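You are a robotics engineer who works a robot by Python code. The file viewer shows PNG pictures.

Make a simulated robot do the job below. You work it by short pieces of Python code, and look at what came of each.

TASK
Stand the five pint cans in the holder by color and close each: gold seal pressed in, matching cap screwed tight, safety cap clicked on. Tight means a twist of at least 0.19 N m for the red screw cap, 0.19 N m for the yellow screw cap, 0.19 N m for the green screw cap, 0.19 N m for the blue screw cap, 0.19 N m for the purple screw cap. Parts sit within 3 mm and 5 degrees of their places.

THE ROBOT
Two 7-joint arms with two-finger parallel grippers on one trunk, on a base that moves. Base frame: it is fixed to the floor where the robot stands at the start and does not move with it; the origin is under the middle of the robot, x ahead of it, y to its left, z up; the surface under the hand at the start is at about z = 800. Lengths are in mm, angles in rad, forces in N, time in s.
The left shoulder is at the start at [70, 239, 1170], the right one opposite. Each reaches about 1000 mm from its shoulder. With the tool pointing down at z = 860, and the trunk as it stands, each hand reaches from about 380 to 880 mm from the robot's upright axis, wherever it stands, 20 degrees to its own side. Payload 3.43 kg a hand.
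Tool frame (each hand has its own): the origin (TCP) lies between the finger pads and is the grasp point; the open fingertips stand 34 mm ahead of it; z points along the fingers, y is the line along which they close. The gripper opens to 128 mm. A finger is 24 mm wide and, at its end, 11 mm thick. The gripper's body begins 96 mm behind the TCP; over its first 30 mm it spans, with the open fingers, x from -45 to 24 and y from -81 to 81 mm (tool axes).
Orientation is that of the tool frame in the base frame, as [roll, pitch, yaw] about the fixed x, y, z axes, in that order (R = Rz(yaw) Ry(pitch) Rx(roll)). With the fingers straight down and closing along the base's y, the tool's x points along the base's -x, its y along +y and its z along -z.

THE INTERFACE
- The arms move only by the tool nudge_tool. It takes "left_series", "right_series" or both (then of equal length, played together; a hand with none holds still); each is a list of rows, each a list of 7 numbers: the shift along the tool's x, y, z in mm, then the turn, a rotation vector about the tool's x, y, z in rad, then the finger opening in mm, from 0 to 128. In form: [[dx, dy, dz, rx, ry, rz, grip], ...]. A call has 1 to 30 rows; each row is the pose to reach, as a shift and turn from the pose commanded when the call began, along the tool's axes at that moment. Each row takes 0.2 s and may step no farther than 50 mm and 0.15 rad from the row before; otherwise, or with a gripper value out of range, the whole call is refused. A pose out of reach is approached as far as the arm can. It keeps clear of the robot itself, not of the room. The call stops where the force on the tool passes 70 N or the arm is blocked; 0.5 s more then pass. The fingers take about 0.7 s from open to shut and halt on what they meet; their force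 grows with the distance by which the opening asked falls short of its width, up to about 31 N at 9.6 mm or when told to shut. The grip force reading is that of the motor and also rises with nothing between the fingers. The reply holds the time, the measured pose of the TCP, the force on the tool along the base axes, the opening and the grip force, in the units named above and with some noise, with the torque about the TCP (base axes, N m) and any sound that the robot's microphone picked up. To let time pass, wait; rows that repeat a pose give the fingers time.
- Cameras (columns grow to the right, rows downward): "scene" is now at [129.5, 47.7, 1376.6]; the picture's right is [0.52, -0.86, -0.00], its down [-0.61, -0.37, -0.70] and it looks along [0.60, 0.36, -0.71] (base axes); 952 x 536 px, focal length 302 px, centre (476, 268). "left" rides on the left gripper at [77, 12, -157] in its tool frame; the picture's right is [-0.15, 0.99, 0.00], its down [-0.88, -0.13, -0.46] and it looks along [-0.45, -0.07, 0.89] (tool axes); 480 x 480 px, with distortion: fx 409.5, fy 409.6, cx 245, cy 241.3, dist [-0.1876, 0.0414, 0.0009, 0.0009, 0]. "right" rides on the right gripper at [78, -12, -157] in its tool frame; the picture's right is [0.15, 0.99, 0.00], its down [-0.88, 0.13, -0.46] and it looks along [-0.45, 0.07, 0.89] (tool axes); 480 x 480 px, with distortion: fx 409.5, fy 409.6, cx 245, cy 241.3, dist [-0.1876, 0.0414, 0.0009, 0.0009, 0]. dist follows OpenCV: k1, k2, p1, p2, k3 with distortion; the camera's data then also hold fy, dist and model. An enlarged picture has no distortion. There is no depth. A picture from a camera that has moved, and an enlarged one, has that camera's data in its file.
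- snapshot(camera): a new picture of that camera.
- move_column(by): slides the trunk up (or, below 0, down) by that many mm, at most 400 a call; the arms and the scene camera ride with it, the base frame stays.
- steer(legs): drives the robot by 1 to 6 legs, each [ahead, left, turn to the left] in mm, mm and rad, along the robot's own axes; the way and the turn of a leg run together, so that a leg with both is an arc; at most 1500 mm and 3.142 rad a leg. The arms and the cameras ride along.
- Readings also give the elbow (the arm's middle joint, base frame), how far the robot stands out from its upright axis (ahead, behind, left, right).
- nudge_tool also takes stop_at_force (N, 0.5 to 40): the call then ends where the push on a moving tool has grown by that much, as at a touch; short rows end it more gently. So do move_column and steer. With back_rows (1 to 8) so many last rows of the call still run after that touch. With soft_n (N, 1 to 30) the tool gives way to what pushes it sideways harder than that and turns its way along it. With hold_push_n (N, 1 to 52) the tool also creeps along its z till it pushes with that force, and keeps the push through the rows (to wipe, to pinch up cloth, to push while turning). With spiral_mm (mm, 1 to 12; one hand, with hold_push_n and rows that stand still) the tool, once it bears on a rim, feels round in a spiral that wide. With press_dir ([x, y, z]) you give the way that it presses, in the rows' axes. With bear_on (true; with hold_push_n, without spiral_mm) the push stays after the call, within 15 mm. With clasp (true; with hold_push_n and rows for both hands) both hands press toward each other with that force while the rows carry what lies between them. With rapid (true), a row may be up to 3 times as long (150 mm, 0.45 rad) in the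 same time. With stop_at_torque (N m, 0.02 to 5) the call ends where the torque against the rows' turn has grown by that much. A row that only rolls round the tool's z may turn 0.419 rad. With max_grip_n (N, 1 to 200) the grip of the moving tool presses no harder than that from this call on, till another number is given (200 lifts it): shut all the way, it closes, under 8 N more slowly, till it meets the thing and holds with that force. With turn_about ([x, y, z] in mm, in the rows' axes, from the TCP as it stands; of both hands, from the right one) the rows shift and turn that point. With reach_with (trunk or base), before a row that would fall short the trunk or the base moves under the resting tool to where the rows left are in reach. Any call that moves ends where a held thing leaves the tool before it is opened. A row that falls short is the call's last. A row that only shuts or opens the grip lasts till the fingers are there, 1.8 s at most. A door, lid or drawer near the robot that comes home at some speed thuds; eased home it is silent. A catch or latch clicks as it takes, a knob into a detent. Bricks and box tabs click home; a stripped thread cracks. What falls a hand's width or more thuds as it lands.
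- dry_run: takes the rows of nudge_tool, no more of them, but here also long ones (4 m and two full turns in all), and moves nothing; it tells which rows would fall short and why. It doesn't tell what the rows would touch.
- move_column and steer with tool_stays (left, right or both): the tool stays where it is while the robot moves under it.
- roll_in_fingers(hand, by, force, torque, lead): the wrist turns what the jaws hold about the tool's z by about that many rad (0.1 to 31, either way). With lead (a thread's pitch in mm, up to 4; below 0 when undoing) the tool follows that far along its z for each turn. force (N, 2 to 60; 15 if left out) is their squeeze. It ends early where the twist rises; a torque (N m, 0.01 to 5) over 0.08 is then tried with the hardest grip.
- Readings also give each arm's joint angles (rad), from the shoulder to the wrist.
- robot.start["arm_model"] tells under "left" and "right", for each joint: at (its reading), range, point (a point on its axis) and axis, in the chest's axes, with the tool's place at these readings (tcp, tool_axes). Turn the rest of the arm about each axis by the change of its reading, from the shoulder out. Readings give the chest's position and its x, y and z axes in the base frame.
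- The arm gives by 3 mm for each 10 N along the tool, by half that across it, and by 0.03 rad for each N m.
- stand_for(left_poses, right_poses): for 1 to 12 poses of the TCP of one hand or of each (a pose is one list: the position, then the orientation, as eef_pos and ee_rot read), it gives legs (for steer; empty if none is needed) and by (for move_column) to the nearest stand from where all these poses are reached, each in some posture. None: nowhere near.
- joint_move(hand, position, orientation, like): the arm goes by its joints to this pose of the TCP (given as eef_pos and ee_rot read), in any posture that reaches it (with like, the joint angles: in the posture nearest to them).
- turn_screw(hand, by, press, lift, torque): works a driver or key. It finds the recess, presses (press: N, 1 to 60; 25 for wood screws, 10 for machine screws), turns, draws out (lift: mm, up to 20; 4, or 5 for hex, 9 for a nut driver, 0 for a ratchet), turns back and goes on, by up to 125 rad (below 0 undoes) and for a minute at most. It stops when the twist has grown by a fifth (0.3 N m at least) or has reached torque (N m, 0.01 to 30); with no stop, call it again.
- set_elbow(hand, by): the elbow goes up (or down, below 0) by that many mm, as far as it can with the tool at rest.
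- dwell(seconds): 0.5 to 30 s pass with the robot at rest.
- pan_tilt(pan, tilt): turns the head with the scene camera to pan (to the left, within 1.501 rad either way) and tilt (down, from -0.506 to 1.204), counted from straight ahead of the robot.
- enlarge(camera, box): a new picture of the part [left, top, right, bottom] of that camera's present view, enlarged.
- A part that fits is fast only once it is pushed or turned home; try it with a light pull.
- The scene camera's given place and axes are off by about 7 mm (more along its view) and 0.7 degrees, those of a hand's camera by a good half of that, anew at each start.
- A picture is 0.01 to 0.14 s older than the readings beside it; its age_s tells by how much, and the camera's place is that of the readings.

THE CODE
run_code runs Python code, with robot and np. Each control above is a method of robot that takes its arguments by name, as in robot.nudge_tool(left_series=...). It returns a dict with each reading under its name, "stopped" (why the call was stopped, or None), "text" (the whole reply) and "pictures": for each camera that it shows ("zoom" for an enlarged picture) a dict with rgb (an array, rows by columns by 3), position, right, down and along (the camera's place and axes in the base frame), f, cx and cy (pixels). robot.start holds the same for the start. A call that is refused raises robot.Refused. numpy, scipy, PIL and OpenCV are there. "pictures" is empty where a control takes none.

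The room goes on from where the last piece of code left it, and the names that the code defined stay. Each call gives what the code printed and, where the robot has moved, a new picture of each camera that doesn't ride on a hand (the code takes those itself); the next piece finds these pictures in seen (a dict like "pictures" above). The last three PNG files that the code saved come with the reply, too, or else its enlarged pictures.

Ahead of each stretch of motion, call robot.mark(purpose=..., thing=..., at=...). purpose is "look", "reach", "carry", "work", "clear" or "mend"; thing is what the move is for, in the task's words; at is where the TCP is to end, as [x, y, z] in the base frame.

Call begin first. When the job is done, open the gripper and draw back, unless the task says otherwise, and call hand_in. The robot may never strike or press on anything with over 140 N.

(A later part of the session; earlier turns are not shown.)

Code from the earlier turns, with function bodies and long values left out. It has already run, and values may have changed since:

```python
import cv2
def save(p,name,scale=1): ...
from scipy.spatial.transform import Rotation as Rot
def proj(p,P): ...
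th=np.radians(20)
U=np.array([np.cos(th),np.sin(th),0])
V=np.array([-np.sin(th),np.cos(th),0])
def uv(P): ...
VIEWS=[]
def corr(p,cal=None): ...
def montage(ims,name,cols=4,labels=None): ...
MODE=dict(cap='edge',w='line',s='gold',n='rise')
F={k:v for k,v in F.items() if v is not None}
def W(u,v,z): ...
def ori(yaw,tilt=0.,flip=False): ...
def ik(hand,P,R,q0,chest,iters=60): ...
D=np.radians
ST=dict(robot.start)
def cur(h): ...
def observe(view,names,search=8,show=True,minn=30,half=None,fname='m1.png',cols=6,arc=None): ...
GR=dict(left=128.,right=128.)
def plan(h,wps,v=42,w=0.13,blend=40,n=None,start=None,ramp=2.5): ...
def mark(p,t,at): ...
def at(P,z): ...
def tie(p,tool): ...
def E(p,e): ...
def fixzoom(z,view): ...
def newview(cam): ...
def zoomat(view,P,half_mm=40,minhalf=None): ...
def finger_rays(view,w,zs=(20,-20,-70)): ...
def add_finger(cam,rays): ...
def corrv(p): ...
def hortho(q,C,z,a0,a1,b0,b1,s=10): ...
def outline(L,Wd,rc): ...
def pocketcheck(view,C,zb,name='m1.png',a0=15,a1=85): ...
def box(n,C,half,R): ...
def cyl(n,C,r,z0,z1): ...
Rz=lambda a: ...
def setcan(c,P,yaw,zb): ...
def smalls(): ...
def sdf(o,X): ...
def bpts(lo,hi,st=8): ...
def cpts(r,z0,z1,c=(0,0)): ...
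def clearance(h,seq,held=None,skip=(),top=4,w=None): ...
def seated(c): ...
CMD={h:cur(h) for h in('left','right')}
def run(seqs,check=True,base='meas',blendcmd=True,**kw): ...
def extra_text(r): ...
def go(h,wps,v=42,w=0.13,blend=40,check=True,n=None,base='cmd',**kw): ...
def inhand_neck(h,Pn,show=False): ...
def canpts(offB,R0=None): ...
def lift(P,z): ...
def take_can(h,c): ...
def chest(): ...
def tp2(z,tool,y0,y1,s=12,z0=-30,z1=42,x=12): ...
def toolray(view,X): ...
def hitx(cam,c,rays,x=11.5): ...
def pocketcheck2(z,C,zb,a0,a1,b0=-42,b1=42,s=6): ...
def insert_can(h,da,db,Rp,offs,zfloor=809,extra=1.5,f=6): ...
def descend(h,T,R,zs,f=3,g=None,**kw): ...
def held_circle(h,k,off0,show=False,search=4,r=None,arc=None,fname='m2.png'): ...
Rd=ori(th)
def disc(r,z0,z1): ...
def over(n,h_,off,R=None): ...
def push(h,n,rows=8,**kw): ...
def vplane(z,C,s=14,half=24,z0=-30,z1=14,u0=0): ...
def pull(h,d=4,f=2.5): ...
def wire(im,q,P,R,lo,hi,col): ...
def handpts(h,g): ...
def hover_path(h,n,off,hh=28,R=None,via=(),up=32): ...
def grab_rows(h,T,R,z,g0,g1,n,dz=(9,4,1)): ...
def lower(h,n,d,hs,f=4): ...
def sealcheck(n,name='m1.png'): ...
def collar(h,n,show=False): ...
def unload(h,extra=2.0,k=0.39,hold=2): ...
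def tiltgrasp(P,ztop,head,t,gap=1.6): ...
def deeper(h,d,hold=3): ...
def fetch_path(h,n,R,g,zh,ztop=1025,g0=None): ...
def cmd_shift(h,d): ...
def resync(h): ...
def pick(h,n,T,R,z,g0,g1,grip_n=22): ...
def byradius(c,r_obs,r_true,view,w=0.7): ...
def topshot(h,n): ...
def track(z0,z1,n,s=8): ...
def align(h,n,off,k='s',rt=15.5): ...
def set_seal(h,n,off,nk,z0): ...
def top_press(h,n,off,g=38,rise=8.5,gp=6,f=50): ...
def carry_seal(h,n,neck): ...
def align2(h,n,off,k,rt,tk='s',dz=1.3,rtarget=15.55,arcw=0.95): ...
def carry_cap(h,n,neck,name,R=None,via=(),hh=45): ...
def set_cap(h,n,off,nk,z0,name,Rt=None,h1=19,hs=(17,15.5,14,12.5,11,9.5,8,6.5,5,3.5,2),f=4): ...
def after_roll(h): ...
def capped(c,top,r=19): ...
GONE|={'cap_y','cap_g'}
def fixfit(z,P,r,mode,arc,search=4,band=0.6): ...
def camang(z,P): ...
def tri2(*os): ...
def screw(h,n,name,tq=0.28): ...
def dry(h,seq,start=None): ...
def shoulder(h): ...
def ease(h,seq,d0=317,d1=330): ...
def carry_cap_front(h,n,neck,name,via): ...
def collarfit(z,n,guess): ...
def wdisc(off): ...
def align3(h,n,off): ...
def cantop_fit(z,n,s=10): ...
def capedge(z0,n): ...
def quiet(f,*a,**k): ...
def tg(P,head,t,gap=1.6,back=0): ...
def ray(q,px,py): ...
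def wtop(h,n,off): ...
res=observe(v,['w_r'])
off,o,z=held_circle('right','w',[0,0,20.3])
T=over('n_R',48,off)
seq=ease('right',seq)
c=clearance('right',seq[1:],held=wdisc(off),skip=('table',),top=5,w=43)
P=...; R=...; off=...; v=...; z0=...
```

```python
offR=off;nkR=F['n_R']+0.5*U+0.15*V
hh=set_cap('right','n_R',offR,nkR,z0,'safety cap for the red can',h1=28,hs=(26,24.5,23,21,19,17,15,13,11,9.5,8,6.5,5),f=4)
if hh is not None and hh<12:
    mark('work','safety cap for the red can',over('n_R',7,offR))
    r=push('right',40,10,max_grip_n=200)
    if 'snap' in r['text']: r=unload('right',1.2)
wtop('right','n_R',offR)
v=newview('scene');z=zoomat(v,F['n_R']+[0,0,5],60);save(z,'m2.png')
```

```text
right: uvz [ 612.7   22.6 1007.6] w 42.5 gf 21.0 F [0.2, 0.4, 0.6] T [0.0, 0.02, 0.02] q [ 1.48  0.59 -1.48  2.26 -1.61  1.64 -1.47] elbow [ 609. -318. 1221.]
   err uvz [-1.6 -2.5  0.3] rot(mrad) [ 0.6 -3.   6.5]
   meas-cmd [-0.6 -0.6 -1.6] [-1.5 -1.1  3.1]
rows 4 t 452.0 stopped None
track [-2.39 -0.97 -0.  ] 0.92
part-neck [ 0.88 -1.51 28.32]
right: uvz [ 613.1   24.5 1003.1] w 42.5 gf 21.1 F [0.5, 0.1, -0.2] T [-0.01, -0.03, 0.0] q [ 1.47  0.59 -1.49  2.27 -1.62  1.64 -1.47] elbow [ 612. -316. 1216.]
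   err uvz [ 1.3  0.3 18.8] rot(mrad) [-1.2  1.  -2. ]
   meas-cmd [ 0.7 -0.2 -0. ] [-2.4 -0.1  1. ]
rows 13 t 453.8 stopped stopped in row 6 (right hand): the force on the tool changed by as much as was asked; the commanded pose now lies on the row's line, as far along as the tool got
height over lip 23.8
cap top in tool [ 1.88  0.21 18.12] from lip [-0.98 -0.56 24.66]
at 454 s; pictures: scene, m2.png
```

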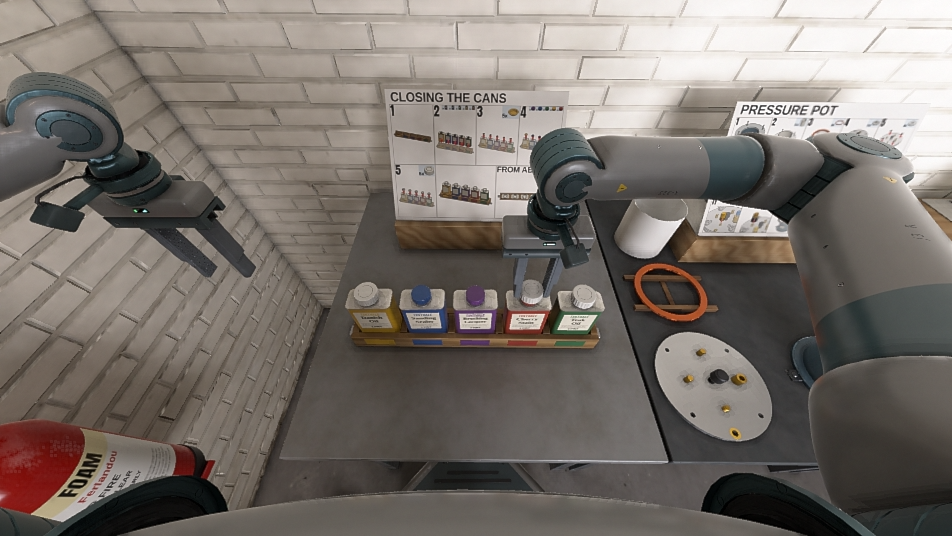

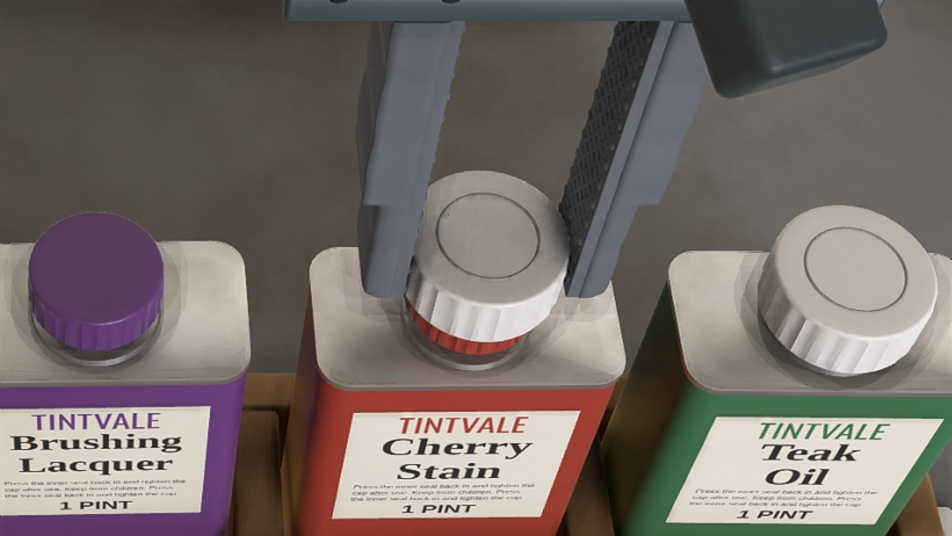

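```python
n='n_R';P,R=cur('right')
z1=topshot('right',n);dv,mx=track(z0,z1,n);mid,fr,im=cantop_fit(z1,n);print('cantop u',fr+23.55,'v',mid)
off2,o1,zz=held_circle('right','w',offR);vh=VIEWS[-1]
print('part (hand cam, by radius) -F',uv(byradius(o1['c'],o1['r'],13.49,vh,0.7)-F[n]))
oh=fixfit(zz,P+R.apply(off2),13.49,MODE['w'],None)
vs=newview('scene');zs=zoomat(vs,F[n]+[0,0,8],40)
os_=fixfit(zs,P+R.apply(off2),13.49,MODE['w'],None);print('scene r',os_['r'],os_['n'])
Cw=tri2(oh,os_);print('stereo cap top - F',uv(Cw-F[n]))
a=camang(zs,F[n]);oc=fixfit(zs,F[n]-[0,0,10.6],18.4,'edge',(a-1.0,a+1.0),search=2.0,band=0.5);print('scene: screw cap lower edge',uv(oc['cf']-F[n]),oc['r'],oc['n'])
for hh_ in (23,24,25):
    o=fixfit(zs,F[n]+[0,0,hh_],13.49,MODE['w'],None,search=5);print(hh_,'scene ring',uv(o['cf']-F[n]))
montage([oc['vis'],os_['vis'],oh['vis']],'m1.png',3)
save(z1,'m2.png',2)
save(vplane(zs,F[n],z1=34),'m3.png')
```

```text
track [-0.13 -0.75 -0.  ] 0.78
ends 42.5 -44.1 len 86.6 mid -0.8 front [-24.  -22.7]
cantop u 0.1999999999999993 v -0.7999999999999972
held w in tool [ 1.49  0.28 18.96] r 13.56 n 72 rms 0.09
part (hand cam, by radius) -F [-0.85 -0.54 24.39]
scene r 13.49686117743217 72
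stereo cap top - F [ 0.28 -0.53 21.02]
scene: screw cap lower edge [ -0.01  -0.61 -10.6 ] 18.200847723754077 67
23 scene ring [-1.54 -0.26 23.  ]
24 scene ring [-2.2  -0.04 24.  ]
25 scene ring [-2.87  0.2  25.  ]
at 454 s; pictures: m1.png, m2.png, m3.png
```

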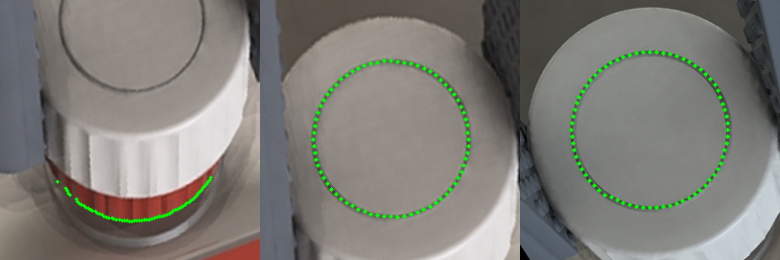

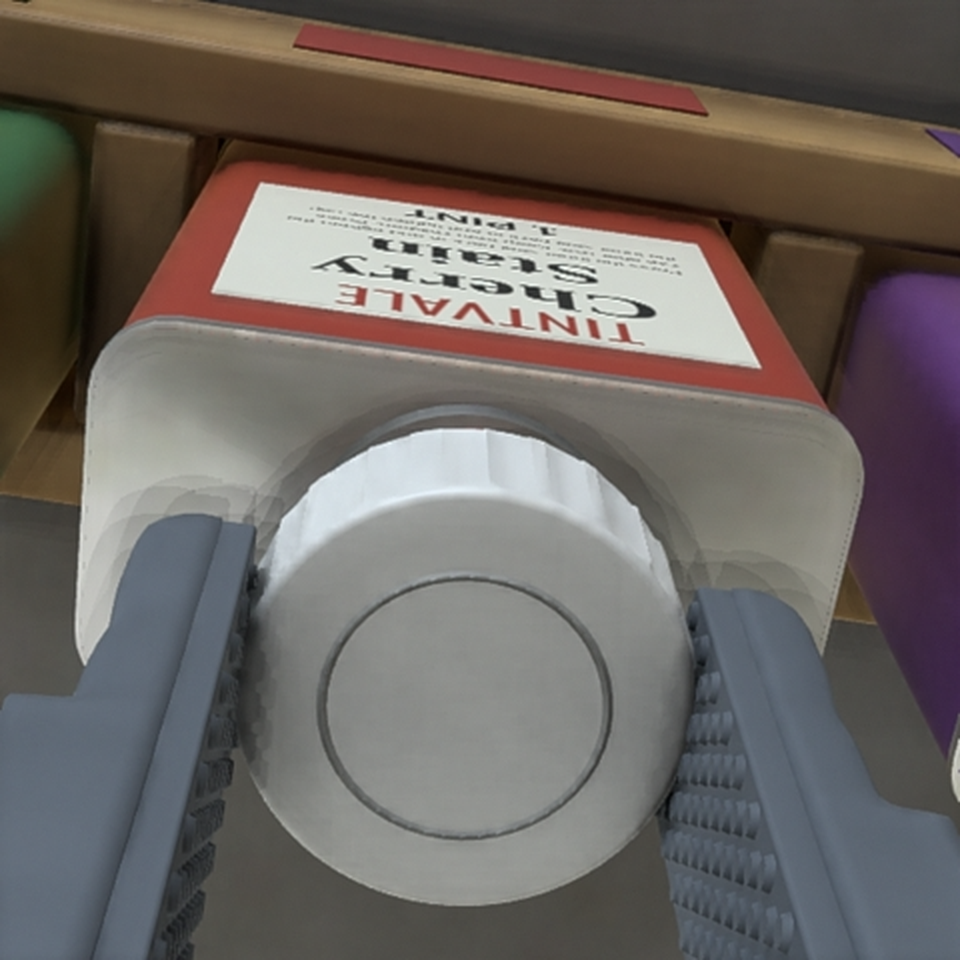

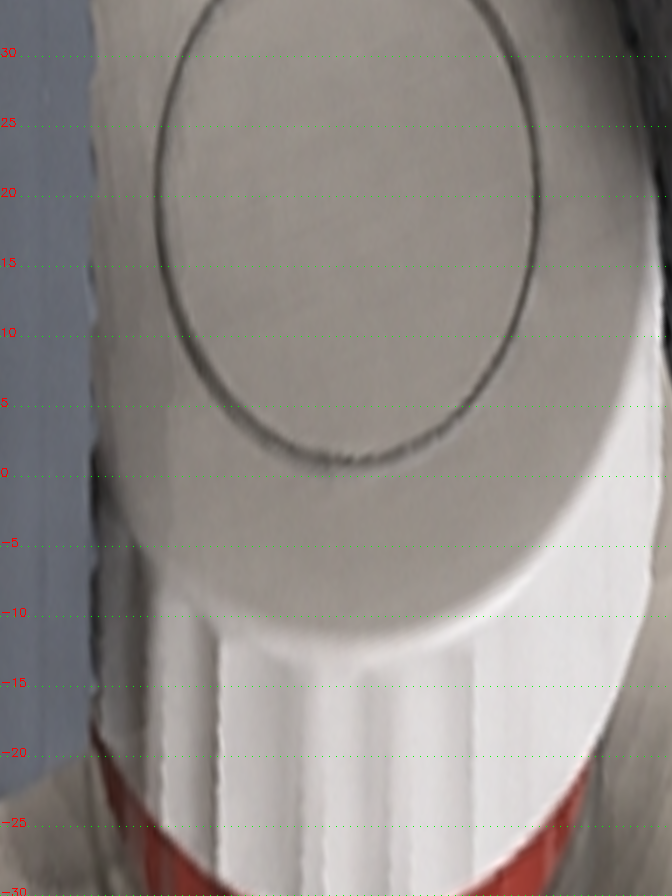

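```python
P,R=cur('right');mark('carry','safety cap for the red can',over('n_R',7,offR))
T=P+1.5*U-0.3*V;zl=P[2]-23.8
r=run({'right':[(at(T,zl+x),R,0) for x in (24.5,24,22.8,21.5,20,18,16,14,12,10,8.5,7,5.5)]},stop_at_force=4)
hh=cur('right')[0][2]-zl;print('height',hh)
if hh<12:
    mark('work','safety cap for the red can',over('n_R',7,offR))
    r=push('right',40,10,max_grip_n=200)
    if 'snap' in r['text']: r=unload('right',1.2)
wtop('right','n_R',offR)
v=newview('scene');z=zoomat(v,F['n_R']+[0,0,5],60);save(z,'m2.png')
```

```text
right: uvz [612.7  25.  988.7] w 42.5 gf 21.0 F [-0.3, -0.4, 1.0] T [0.0, 0.02, -0.05] q [ 1.45  0.59 -1.51  2.26 -1.66  1.63 -1.48] elbow [ 610. -316. 1210.]
   err uvz [-1.9  0.9  3.9] rot(mrad) [-0.  2. -0.]
   meas-cmd [-1.1  0.5 -0. ] [-2.2  1.7  0.9]
rows 13 t 456.9 stopped stopped in row 13 (right hand): the force on the tool changed by as much as was asked; the commanded pose now lies on the row's line, as far along as the tool got
height 9.399999999999977
right: uvz [614.1  25.  986.1] w 42.5 gf 30.9 F [-1.8, -3.1, 37.7] T [-0.14, 0.07, -0.05] q [ 1.44  0.59 -1.51  2.25 -1.67  1.63 -1.48] elbow [ 608. -316. 1207.]
moved [ 1.36 -0.07 -2.6 ] t 459.1 stopped None
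   >> heard: snap
right: uvz [614.5  24.8 986.5] w 42.5 gf 30.1 F [0.5, -0.4, -3.7] T [-0.01, -0.01, -0.02] q [ 1.44  0.59 -1.51  2.26 -1.66  1.63 -1.48] elbow [ 611. -315. 1204.]
moved [ 0.38 -0.14  0.4 ] mean [-0.45, 0.09, -2.41]
cap top in tool [ 1.62  0.26 17.21] from lip [ 0.55 -0.17  8.98]
at 460 s; pictures: scene, m2.png
```

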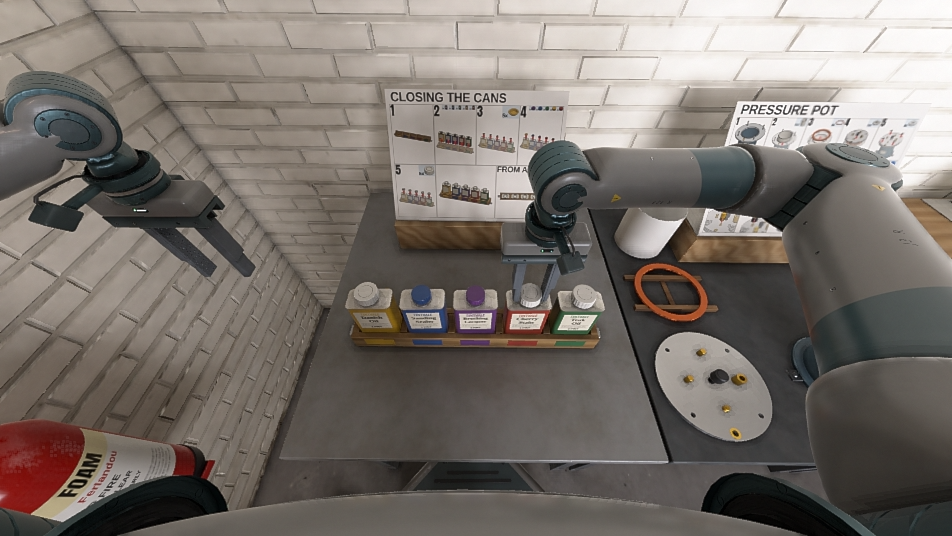

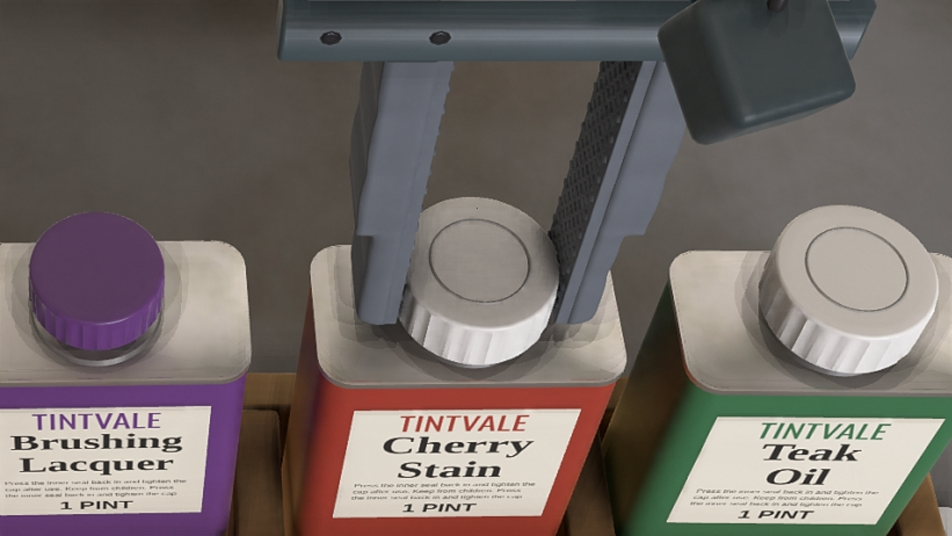

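```python
capped('r',9,22)
v=newview('scene');res=observe(v,['w_2','w_1'],show=True)
z=zoomat(v,F['w_2']+[0,0,60],170);save(z,'m2.png')
for t,hd in ((14,10),(18,12),(20,14),(24,15)):
    T,R=tg(F['w_2'],th+D(hd),D(t));print(t,hd,uv(T));clearance('right',[(T,R,56)],skip=('table','w_2'),top=5)
    dry('right',[(W(800,-170,1030),R,56),(T,R,56)])
```

```text
w_2 176 [ 3.7 -6.4] 13.44 26 | w_1 176 [7.7 5.2] 14.0 29 | 
14 10 [ 988.93 -155.3   836.89]
clear: [((11.2, 0), ('body', 'board')), ((20.4, 0), ('fingers', 'block')), ((32.6, 0), ('body', 'block')), ((41.4, 0), ('body', 'pot')), ((44.5, 0), ('fingers', 'board'))]
dry: every row is in reach
18 12 [ 986.75 -156.05  837.04]
clear: [((12.4, 0), ('body', 'board')), ((21.4, 0), ('fingers', 'block')), ((31.0, 0), ('body', 'block')), ((34.9, 0), ('body', 'pot')), ((42.6, 0), ('fingers', 'board'))]
dry: every row is in reach
20 14 [ 985.75 -156.68  837.05]
clear: [((13.5, 0), ('body', 'board')), ((22.2, 0), ('fingers', 'block')), ((30.7, 0), ('body', 'pot')), ((31.2, 0), ('body', 'block')), ((43.2, 0), ('fingers', 'board'))]
dry: every row is in reach
24 15 [ 983.67 -157.45  836.94]
clear: [((16.2, 0), ('body', 'board')), ((23.3, 0), ('fingers', 'block')), ((25.5, 0), ('body', 'pot')), ((30.0, 0), ('body', 'block')), ((43.8, 0), ('fingers', 'board'))]
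dry: every row is in reach
at 460 s; pictures: scene, m1.png, m2.png
```

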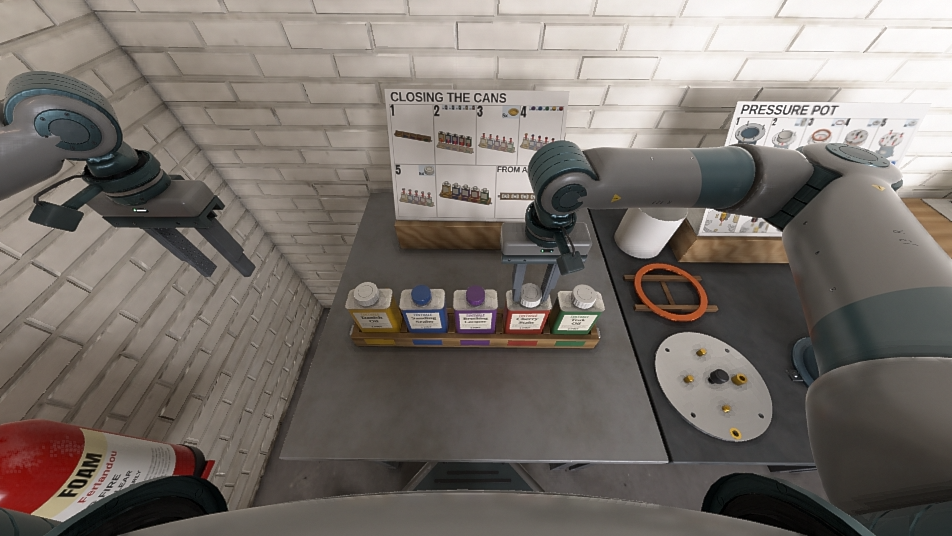

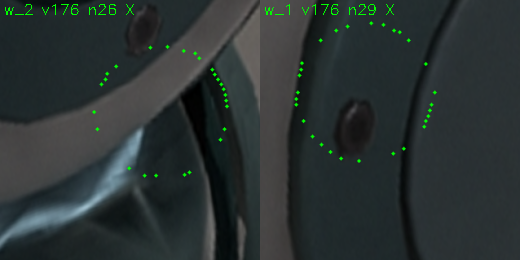

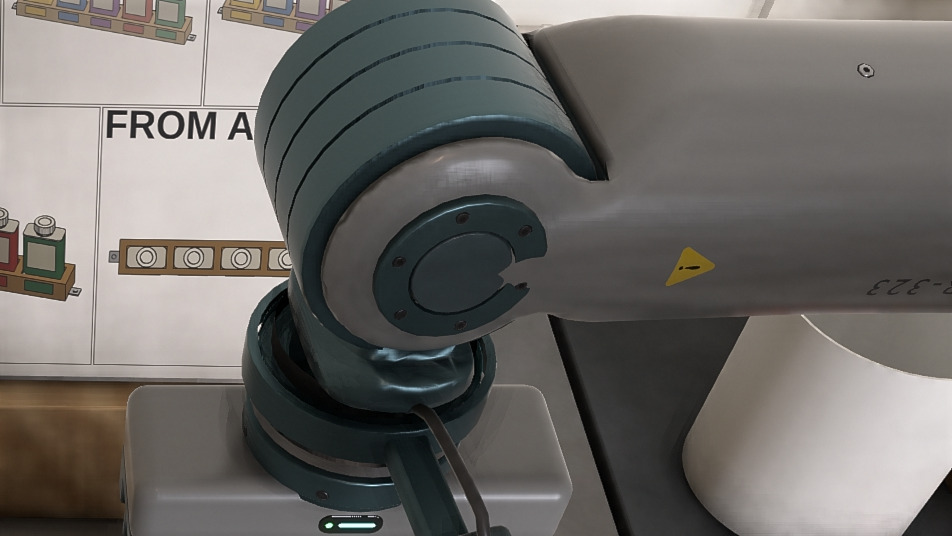

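```python
ims=[]
for h in ('right','left'):
    P,R=cur(h);z=zoomat(v,P+R.apply([0,0,-100]),110);q=corr(z);im=z['rgb'].copy()
    for yy,col in ((67,(0,255,0)),(81,(255,0,0))):
        for sx in (-24,24):
            for sy in (-1,1):
                for zz in (-96,-143):
                    m=proj(q,(P+R.apply([sx,sy*yy,zz]))[None])[0];cv2.circle(im,(int(m[0]),int(m[1])),3,col,-1)
    ims.append(im)
montage(ims,'m1.png',1)
```

```text
at 460 s; pictures: m1.png
```

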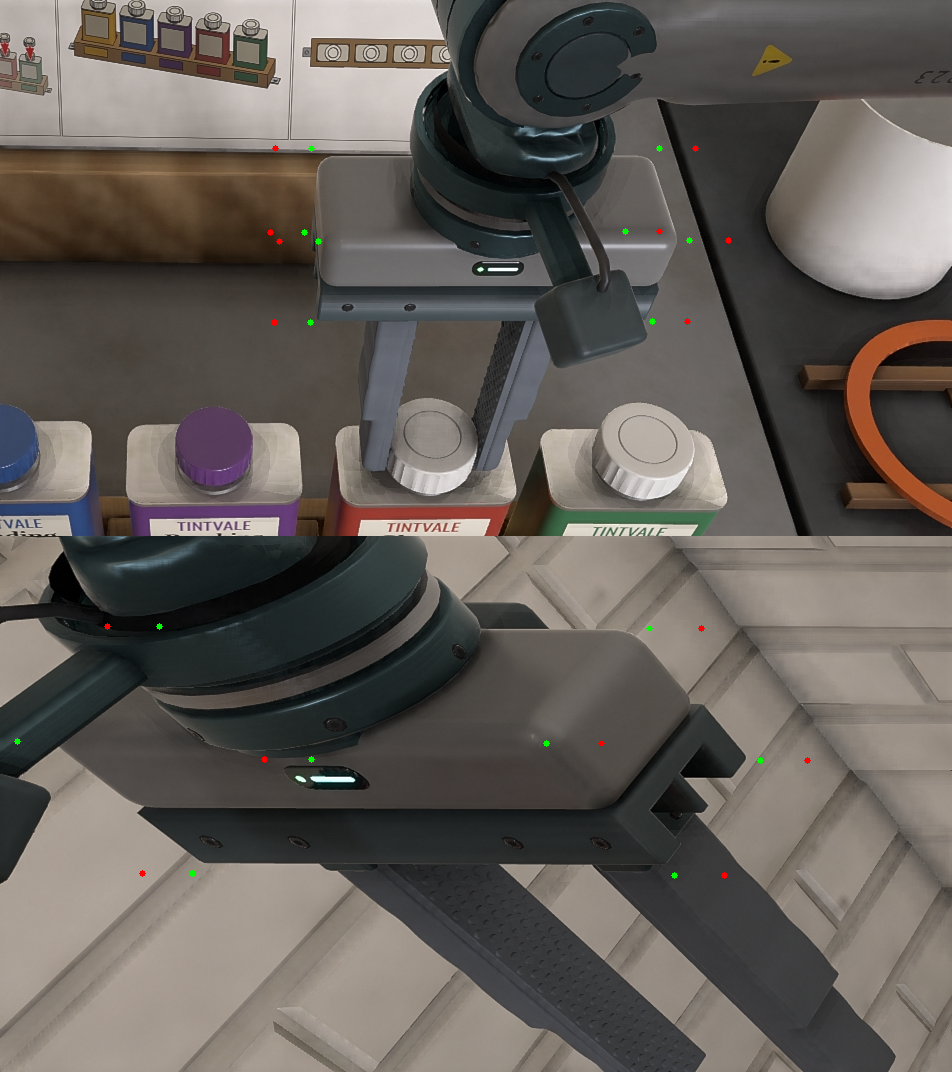

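```python
HD2,T2=th+D(12),D(18)
T,R2=tg(F['w_2'],HD2,T2);zd=R2.apply([0,0,1])
P,R=CMD['right'];P1=P-[0,0,0.8]
GR['right']=57.
seq=[(P1,R,57.)]
seq+=plan('right',[(at(P,1032),Rd,57),(W(740,-150,1030),ori(th+D(8),D(10)),57),(T-170*zd-14*V,R2,57),(T-34*zd,R2,57)],blend=[16,60,60],start=(P1,R))
q=np.array(ST['right_joint angles']);chs=chest()
for s in seq:
    q,e,pts=ik('right',s[0],s[1],q,chs,100);print(uv(s[0]).round(1),round(e),q.round(2),uv(pts[3]).round(),quiet(clearance,'right',[s]))
clearance('right',seq[3:],top=6);dry('right',seq)
```

```text
[613.9  24.5 985.7] 0 [ 1.44  0.58 -1.51  2.25 -1.66  1.63 -1.48] [ 611. -314. 1204.] 5.8
[613.9  24.5 993.6] 0 [ 1.45  0.58 -1.5   2.25 -1.64  1.64 -1.48] [ 612. -313. 1209.] 5.8
[ 613.9   24.5 1017.4] 0 [ 1.49  0.58 -1.47  2.25 -1.59  1.66 -1.47] [ 614. -313. 1224.] 15.2
[ 630.9    0.9 1031.7] 0 [ 1.52  0.64 -1.45  2.24 -1.58  1.67 -1.57] [ 601. -335. 1235.] 28.2
[ 654.2  -31.2 1031.4] 0 [ 1.51  0.72 -1.45  2.21 -1.61  1.66 -1.7 ] [ 581. -364. 1235.] 30.1
[ 677.4  -63.4 1031. ] 0 [ 1.51  0.8  -1.44  2.18 -1.65  1.64 -1.84] [ 561. -388. 1234.] 48.2
[ 700.6  -95.5 1030.6] 0 [ 1.5   0.86 -1.44  2.13 -1.68  1.61 -1.98] [ 542. -409. 1234.] 64.5
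[ 726.3 -125.4 1029.5] 0 [ 1.5   0.91 -1.44  2.07 -1.71  1.58 -2.11] [ 526. -424. 1233.] 86.9
[ 759.  -147.3 1026.3] 0 [ 1.49  0.93 -1.44  1.98 -1.74  1.54 -2.24] [ 521. -429. 1231.] 121.0
[ 796.4 -158.9 1021. ] 0 [ 1.48  0.91 -1.44  1.87 -1.76  1.49 -2.34] [ 527. -423. 1228.] 104.6
[ 835.1 -165.1 1014.8] 0 [ 1.47  0.87 -1.44  1.75 -1.78  1.45 -2.44] [ 539. -412. 1224.] 80.4
[ 873.7 -171.2 1008.6] 0 [ 1.46  0.83 -1.44  1.62 -1.8   1.4  -2.53] [ 551. -398. 1220.] 57.1
[ 911.  -175.7  996.7] 0 [ 1.44  0.78 -1.44  1.48 -1.81  1.35 -2.63] [ 565. -381. 1213.] 46.8
[ 940.  -175.1  970.3] 0 [ 1.41  0.72 -1.44  1.36 -1.83  1.29 -2.7 ] [ 579. -363. 1200.] 42.9
[ 955.8 -169.7  934.6] 0 [ 1.37  0.67 -1.45  1.27 -1.84  1.22 -2.73] [ 588. -346. 1183.] 30.9
[ 967.  -163.5  899.2] 0 [ 1.33  0.62 -1.46  1.18 -1.86  1.17 -2.76] [ 595. -328. 1165.] 14.4
[ 974.1 -159.5  876.8] 0 [ 1.3   0.59 -1.46  1.12 -1.86  1.13 -2.79] [ 600. -316. 1154.] 11.6
[ 976.5 -158.2  869.4] 0 [ 1.29  0.58 -1.47  1.1  -1.86  1.12 -2.8 ] [ 602. -311. 1150.] 10.9
clear: [((10.9, 14), ('body', 'board')), ((19.9, 14), ('fingers', 'w_2')), ((23.1, 14), ('fingers', 'block')), ((28.2, 0), ('fingers', 'neck_r')), ((31.0, 1), ('fingers', 'neck_g')), ((33.9, 14), ('fingers', 'table'))]
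dry: every row is in reach
at 460 s; pictures: scene
```

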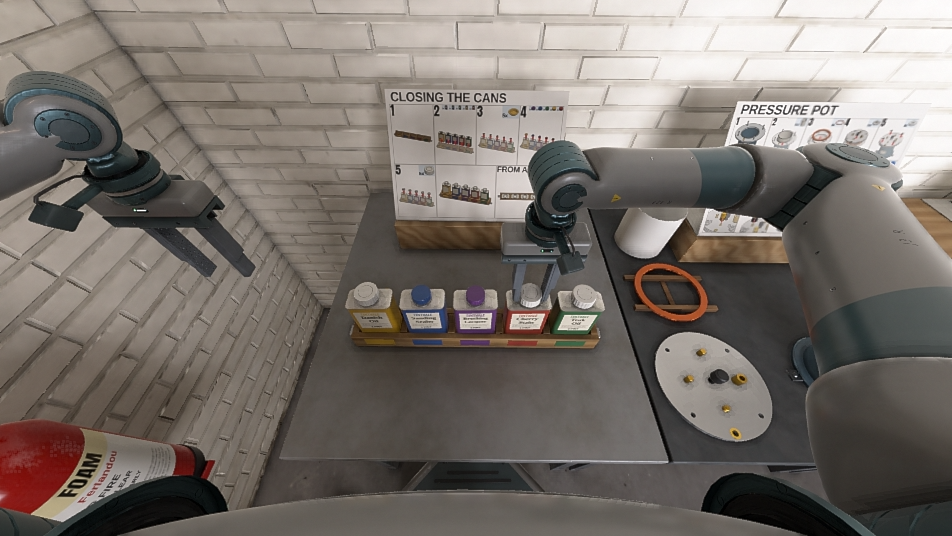

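```python
seq=[(P1,R,57.)]
seq+=plan('right',[(at(P,1032),Rd,57),(W(740,-150,1030),ori(th+D(8),D(10)),57),(T-170*zd-14*V,R2,57),(T-105*zd-10*V,R2,57)],blend=[16,60,50],start=(P1,R))
clearance('right',seq[3:],top=4)
mark('reach','safety cap for the purple can',T)
r=run({'right':seq},base='cmd')
vh=newview('right');res=observe(vh,['w_2','w_1'])
for n in res: print(n,uv(res[n]['c']-F[n]),uv(byradius(res[n]['c'],res[n]['r'],13.49,vh,1.0)-F[n]))
q=corr(vh);im=cv2.resize(vh['rgb'],None,fx=2,fy=2,interpolation=cv2.INTER_CUBIC)
for a,b in ((W(885,-85,898),W(1035,-85,1157)),(W(870,-88,893),W(1102,-88,893)),(W(870,-88,800),W(1102,-88,800))):
    m=proj(q,a+np.linspace(0,1,30)[:,None]*(b-a))
    for x in m:
        if 0<x[0]<480 and 0<x[1]<480: cv2.circle(im,(int(x[0]*2+.5),int(x[1]*2+.5)),2,(0,255,0),-1)
save(im,'m2.png')
```

```text
clear: [((28.2, 0), ('fingers', 'neck_r')), ((31.6, 1), ('fingers', 'neck_g')), ((34.3, 12), ('body', 'board')), ((42.7, 12), ('fingers', 'board'))]
right: uvz [ 954.7 -172.7  936.8] w 57.2 gf 0.1 F [0.2, -0.4, 0.2] T [-0.01, 0.0, -0.01] q [ 1.35  0.68 -1.42  1.28 -1.86  1.24 -2.73] elbow [ 586. -350. 1184.]
   err uvz [-0.3  0.1 -0.1] rot(mrad) [-1.2  3.  -1.1]
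   meas-cmd [-0.3  0.1 -0.1] [-1.1  2.7 -1. ]
rows 16 t 464.4 stopped None
w_2 177 [-0.8 -1. ] 13.42 72 | w_1 177 [-1.2 -1.2] 13.43 72 | 
w_2 [-1.1  -0.62  0.  ] [-0.28 -0.33 -1.23]
w_1 [-1.56 -0.68  0.  ] [-0.57 -0.39 -0.99]
at 464 s; pictures: scene, m1.png, m2.png
```

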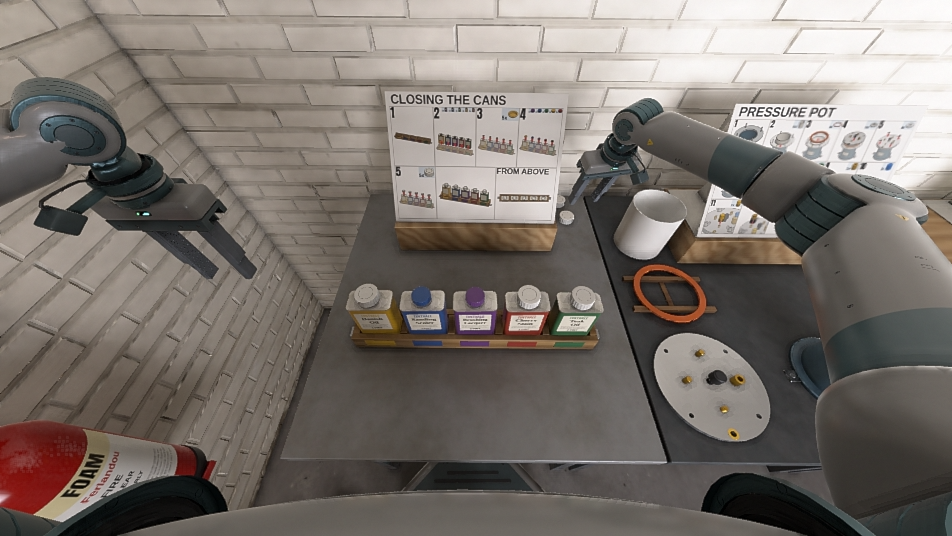

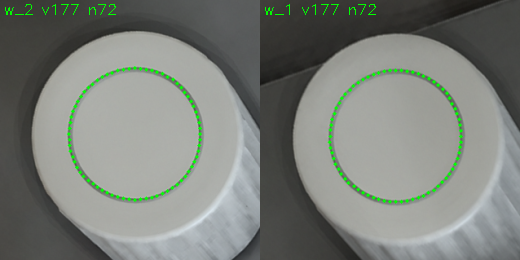

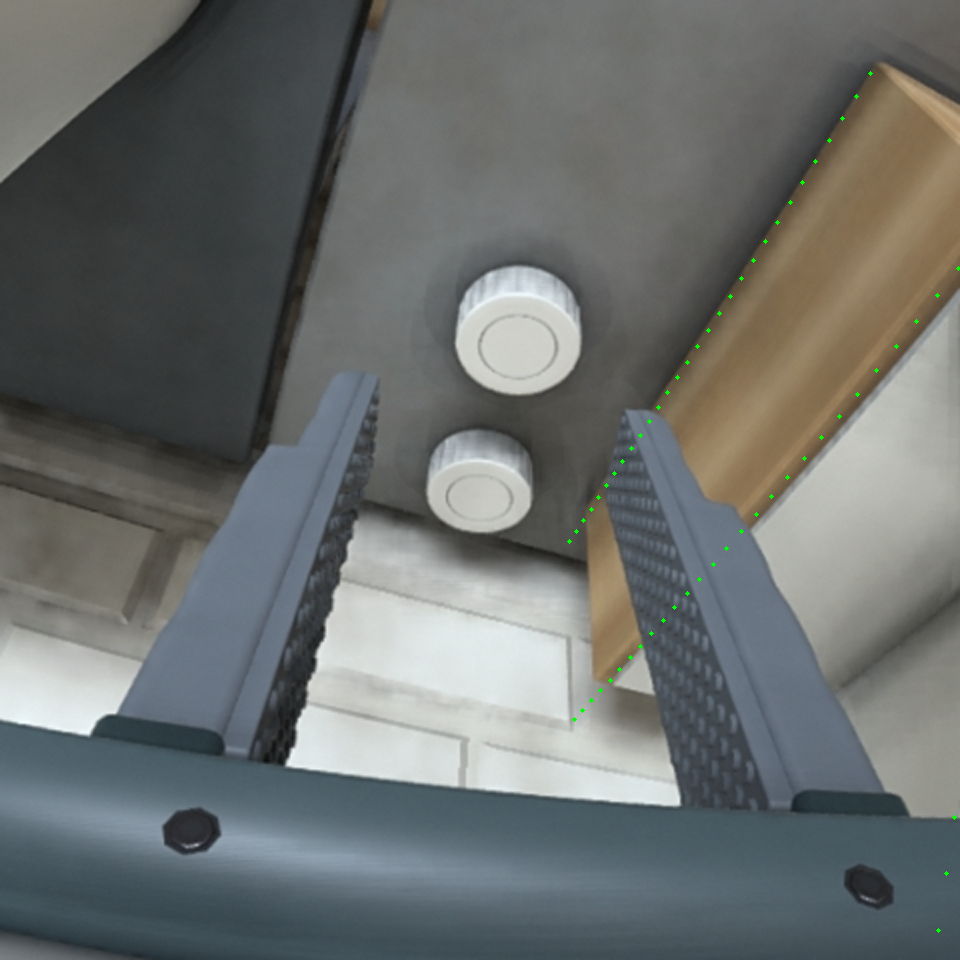

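```python
F['w_2']=F['w_2']-0.7*U-0.5*V;F['w_1']=F['w_1']-1.0*U-0.5*V
T,R2=tg(F['w_2'],HD2,T2,gap=2.6,back=-4)
seq=plan('right',[(T-45*zd-2*V,R2,57),(T,R2,54)],v=24,blend=20,start=CMD['right'])
for s in seq: print(uv(s[0]).round(1))
c=clearance('right',seq,skip=('table','w_2'))
if c>9:
    r=run({'right':seq+[(T,R2,0),(T,R2,0)]},base='cmd',max_grip_n=22)
    GONE.add('w_2');smalls()
    P,R=cur('right');off0=R.inv().apply(F['w_2']-P);print('expected',off0)
    off2,o1,z=held_circle('right','w',off0,show=True);vh=VIEWS[-1]
    print('by radius',R.inv().apply(byradius(o1['c'],o1['r'],13.49,vh,1.0)-P));save(vh,'m1.png',2)
```

```text
[ 956.6 -171.9  932.6]
[ 961.6 -169.   919.6]
[ 969.4 -164.6  899. ]
[ 977.3 -160.5  877.1]
[ 984.3 -157.8  856. ]
[ 988.5 -156.2  842.5]
[ 990.  -155.7  838. ]
clear: [((11.7, 4), ('body', 'board')), ((22.0, 6), ('fingers', 'block')), ((31.8, 6), ('body', 'block')), ((34.1, 3), ('body', 'pot'))]
right: uvz [ 989.8 -155.8  836.7] w 42.7 gf 18.6 F [-0.4, 0.3, 0.0] T [0.03, 0.02, 0.0] q [ 1.24  0.52 -1.44  0.98 -1.88  1.08 -2.86] elbow [ 604. -286. 1135.]
   err uvz [-0.2 -0.1 -1.3] rot(mrad) [-1.2  3.  -1.1]
   meas-cmd [-0.2 -0.1 -1.2] [-1.1  2.7 -1. ]
rows 9 t 467.2 stopped None
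expected [-0.8   0.09 19.38]
held w in tool [-1.36  0.2  19.56] r 13.45 n 72 rms 0.1
by radius [-1.58  0.24 20.02]
at 467 s; pictures: scene, m2.png, m1.png
```

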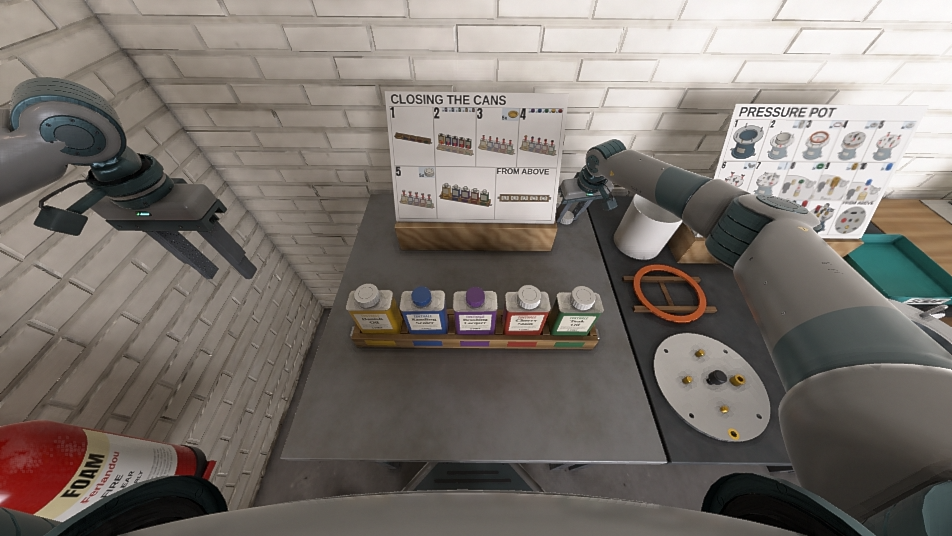

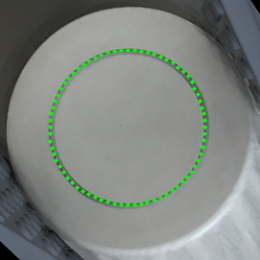

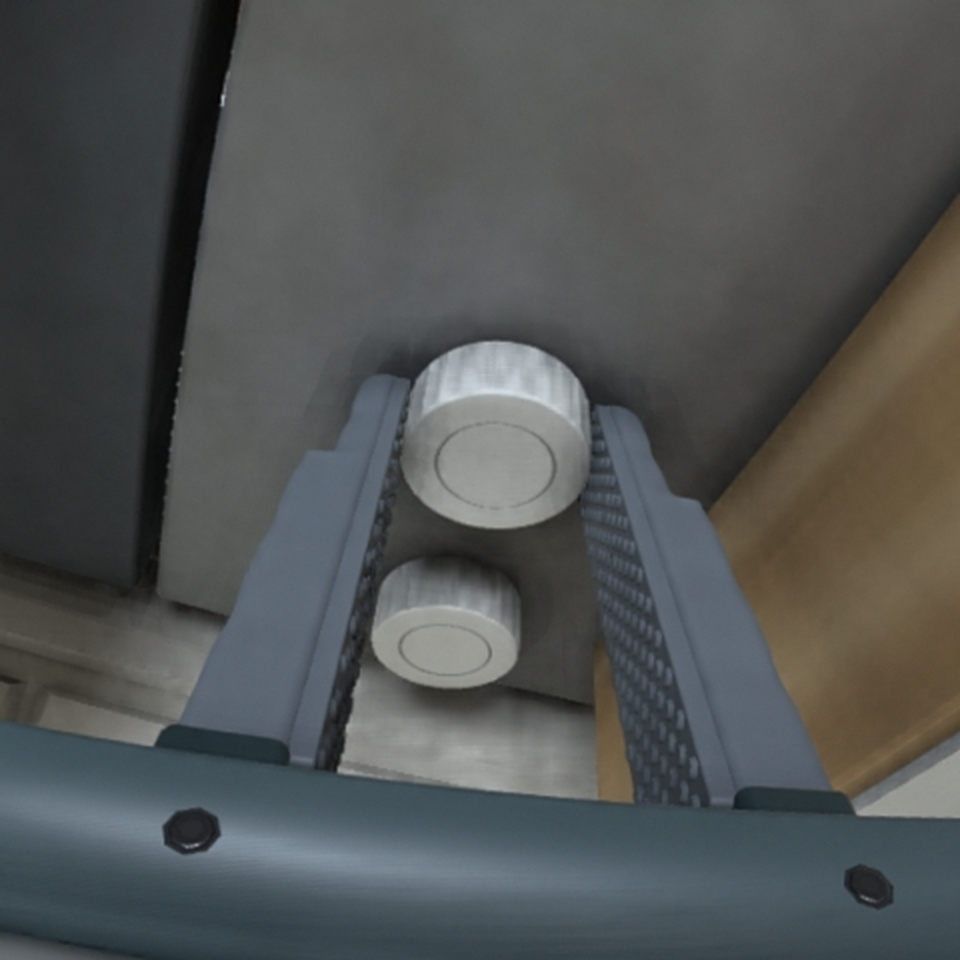

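```python
Pg,Rg=cur('right');offP=np.array([-1.47,0.22,19.8])
def heldpts(off,Rg):
    a=np.linspace(0,2*np.pi,24,endpoint=False);X=np.concatenate([np.c_[22*np.cos(a),22*np.sin(a),np.full(24,zz)] for zz in(0,-10,-20)])
    return off+Rg.inv().apply(X)
Rz=lambda a:Rot.from_euler('z',a)
RP=Rz(D(-52))*Rg
TP=over('n_P',50,offP,RP)
P,R=CMD['right']
seq=plan('right',[(P-45*zd-2*V,R,0),(P-170*zd-14*V,R,0),(W(770,-110,1035),Rz(D(-14))*Rg,0),(TP+[0,0,6]+40*U-45*V,Rz(D(-44))*Rg,0),(TP,RP,0)],blend=[20,60,60,30],start=CMD['right'])
q=np.array(ST['right_joint angles']);chs=chest();HP=heldpts(offP,Rg)
for s in seq:
    q,e,pts=ik('right',s[0],s[1],q,chs,100);print(uv(s[0]).round(1),round(e),q.round(2),uv(pts[3]).round(),quiet(clearance,'right',[s],held=HP,w=43,skip=('table',)))
c=clearance('right',seq,held=HP,w=43,skip=('table',),top=5)
if c>9 and dry('right',seq):
    mark('carry','safety cap for the purple can',over('n_P',8,offP,RP))
    r=run({'right':seq},base='cmd')
    vh=newview('right');save(vh,'m1.png',2)
    vs=newview('scene');zs=zoomat(vs,F['n_P']+[0,0,20],60);save(zs,'m2.png')
```

```text
[ 987.5 -156.6  845.7] 0 [ 1.25  0.52 -1.44  0.98 -1.87  1.09 -2.86] [ 607. -290. 1138.] 12.2
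[ 980.1 -159.3  869. ] 0 [ 1.27  0.56 -1.44  1.06 -1.88  1.12 -2.82] [ 602. -306. 1149.] 12.2
[ 968.4 -164.8  905.8] 0 [ 1.32  0.62 -1.43  1.17 -1.87  1.18 -2.78] [ 595. -327. 1168.] 15.7
[ 956.1 -171.3  944.4] 0 [ 1.36  0.67 -1.43  1.26 -1.85  1.24 -2.74] [ 587. -346. 1186.] 35.5
[ 937.  -173.6  980.3] 0 [ 1.4   0.72 -1.42  1.37 -1.84  1.3  -2.68] [ 577. -364. 1203.] 48.4
[ 905.2 -165.9 1004.3] 0 [ 1.43  0.77 -1.41  1.53 -1.85  1.36 -2.54] [ 564. -382. 1214.] 44.8
[ 868.4 -151.2 1014.3] 0 [ 1.44  0.81 -1.41  1.69 -1.87  1.41 -2.37] [ 554. -394. 1219.] 51.4
[ 831.2 -135.7 1022.1] 0 [ 1.44  0.84 -1.41  1.83 -1.89  1.47 -2.2 ] [ 547. -402. 1222.] 76.1
[ 795.2 -117.4 1029.2] 0 [ 1.45  0.84 -1.41  1.96 -1.9   1.53 -2.03] [ 546. -403. 1224.] 101.7
[ 763.7  -91.6 1033.5] 0 [ 1.46  0.81 -1.41  2.07 -1.91  1.6  -1.83] [ 555. -393. 1225.] 120.8
[ 738.7  -59.3 1034.9] 0 [ 1.46  0.74 -1.42  2.13 -1.91  1.67 -1.62] [ 575. -370. 1224.] 97.4
[ 717.1  -24.4 1034.9] 0 [ 1.46  0.65 -1.42  2.17 -1.91  1.75 -1.41] [ 597. -338. 1221.] 83.5
[ 695.5   10.5 1034.8] 0 [ 1.46  0.55 -1.43  2.19 -1.89  1.82 -1.2 ] [ 619. -300. 1218.] 55.1
[ 673.9   45.4 1034.8] 0 [ 1.46  0.44 -1.43  2.2  -1.87  1.88 -1.  ] [ 637. -258. 1215.] 38.0
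[ 652.    80.1 1034.4] 0 [ 1.45  0.33 -1.43  2.19 -1.83  1.94 -0.81] [ 651. -212. 1211.] 31.6
[ 628.   110.7 1032. ] 0 [ 1.48  0.23 -1.48  2.17 -1.78  1.93 -0.62] [ 660. -171. 1222.] 29.8
[ 611.8  129.  1029.5] 0 [ 1.47  0.17 -1.49  2.16 -1.76  1.96 -0.5 ] [ 663. -144. 1218.] 27.3
[ 606.3  135.1 1028.7] 0 [ 1.47  0.15 -1.49  2.16 -1.75  1.97 -0.47] [ 664. -135. 1216.] 26.7
clear: [((12.2, 1), ('body', 'board')), ((26.7, 17), ('held', 'neck_p')), ((28.3, 0), ('fingers', 'block')), ((29.1, 17), ('fingers', 'neck_p')), ((31.6, 14), ('fingers', 'neck_r'))]
dry: every row is in reach
right: uvz [ 607.8  133.8 1027.5] w 42.7 gf 19.2 F [0.0, 0.3, -0.1] T [0.0, 0.02, 0.0] q [ 1.69  0.15 -1.69  2.18 -1.67  1.7  -0.41] elbow [ 662. -136. 1304.]
   err uvz [ 1.5 -1.3 -1.2] rot(mrad) [ 0.2 -1.5 -5.3]
   meas-cmd [ 1.3 -1.2 -1.1] [ 0.2 -1.3 -4.7]
rows 18 t 471.5 stopped None
at 471 s; pictures: scene, m1.png, m2.png
```

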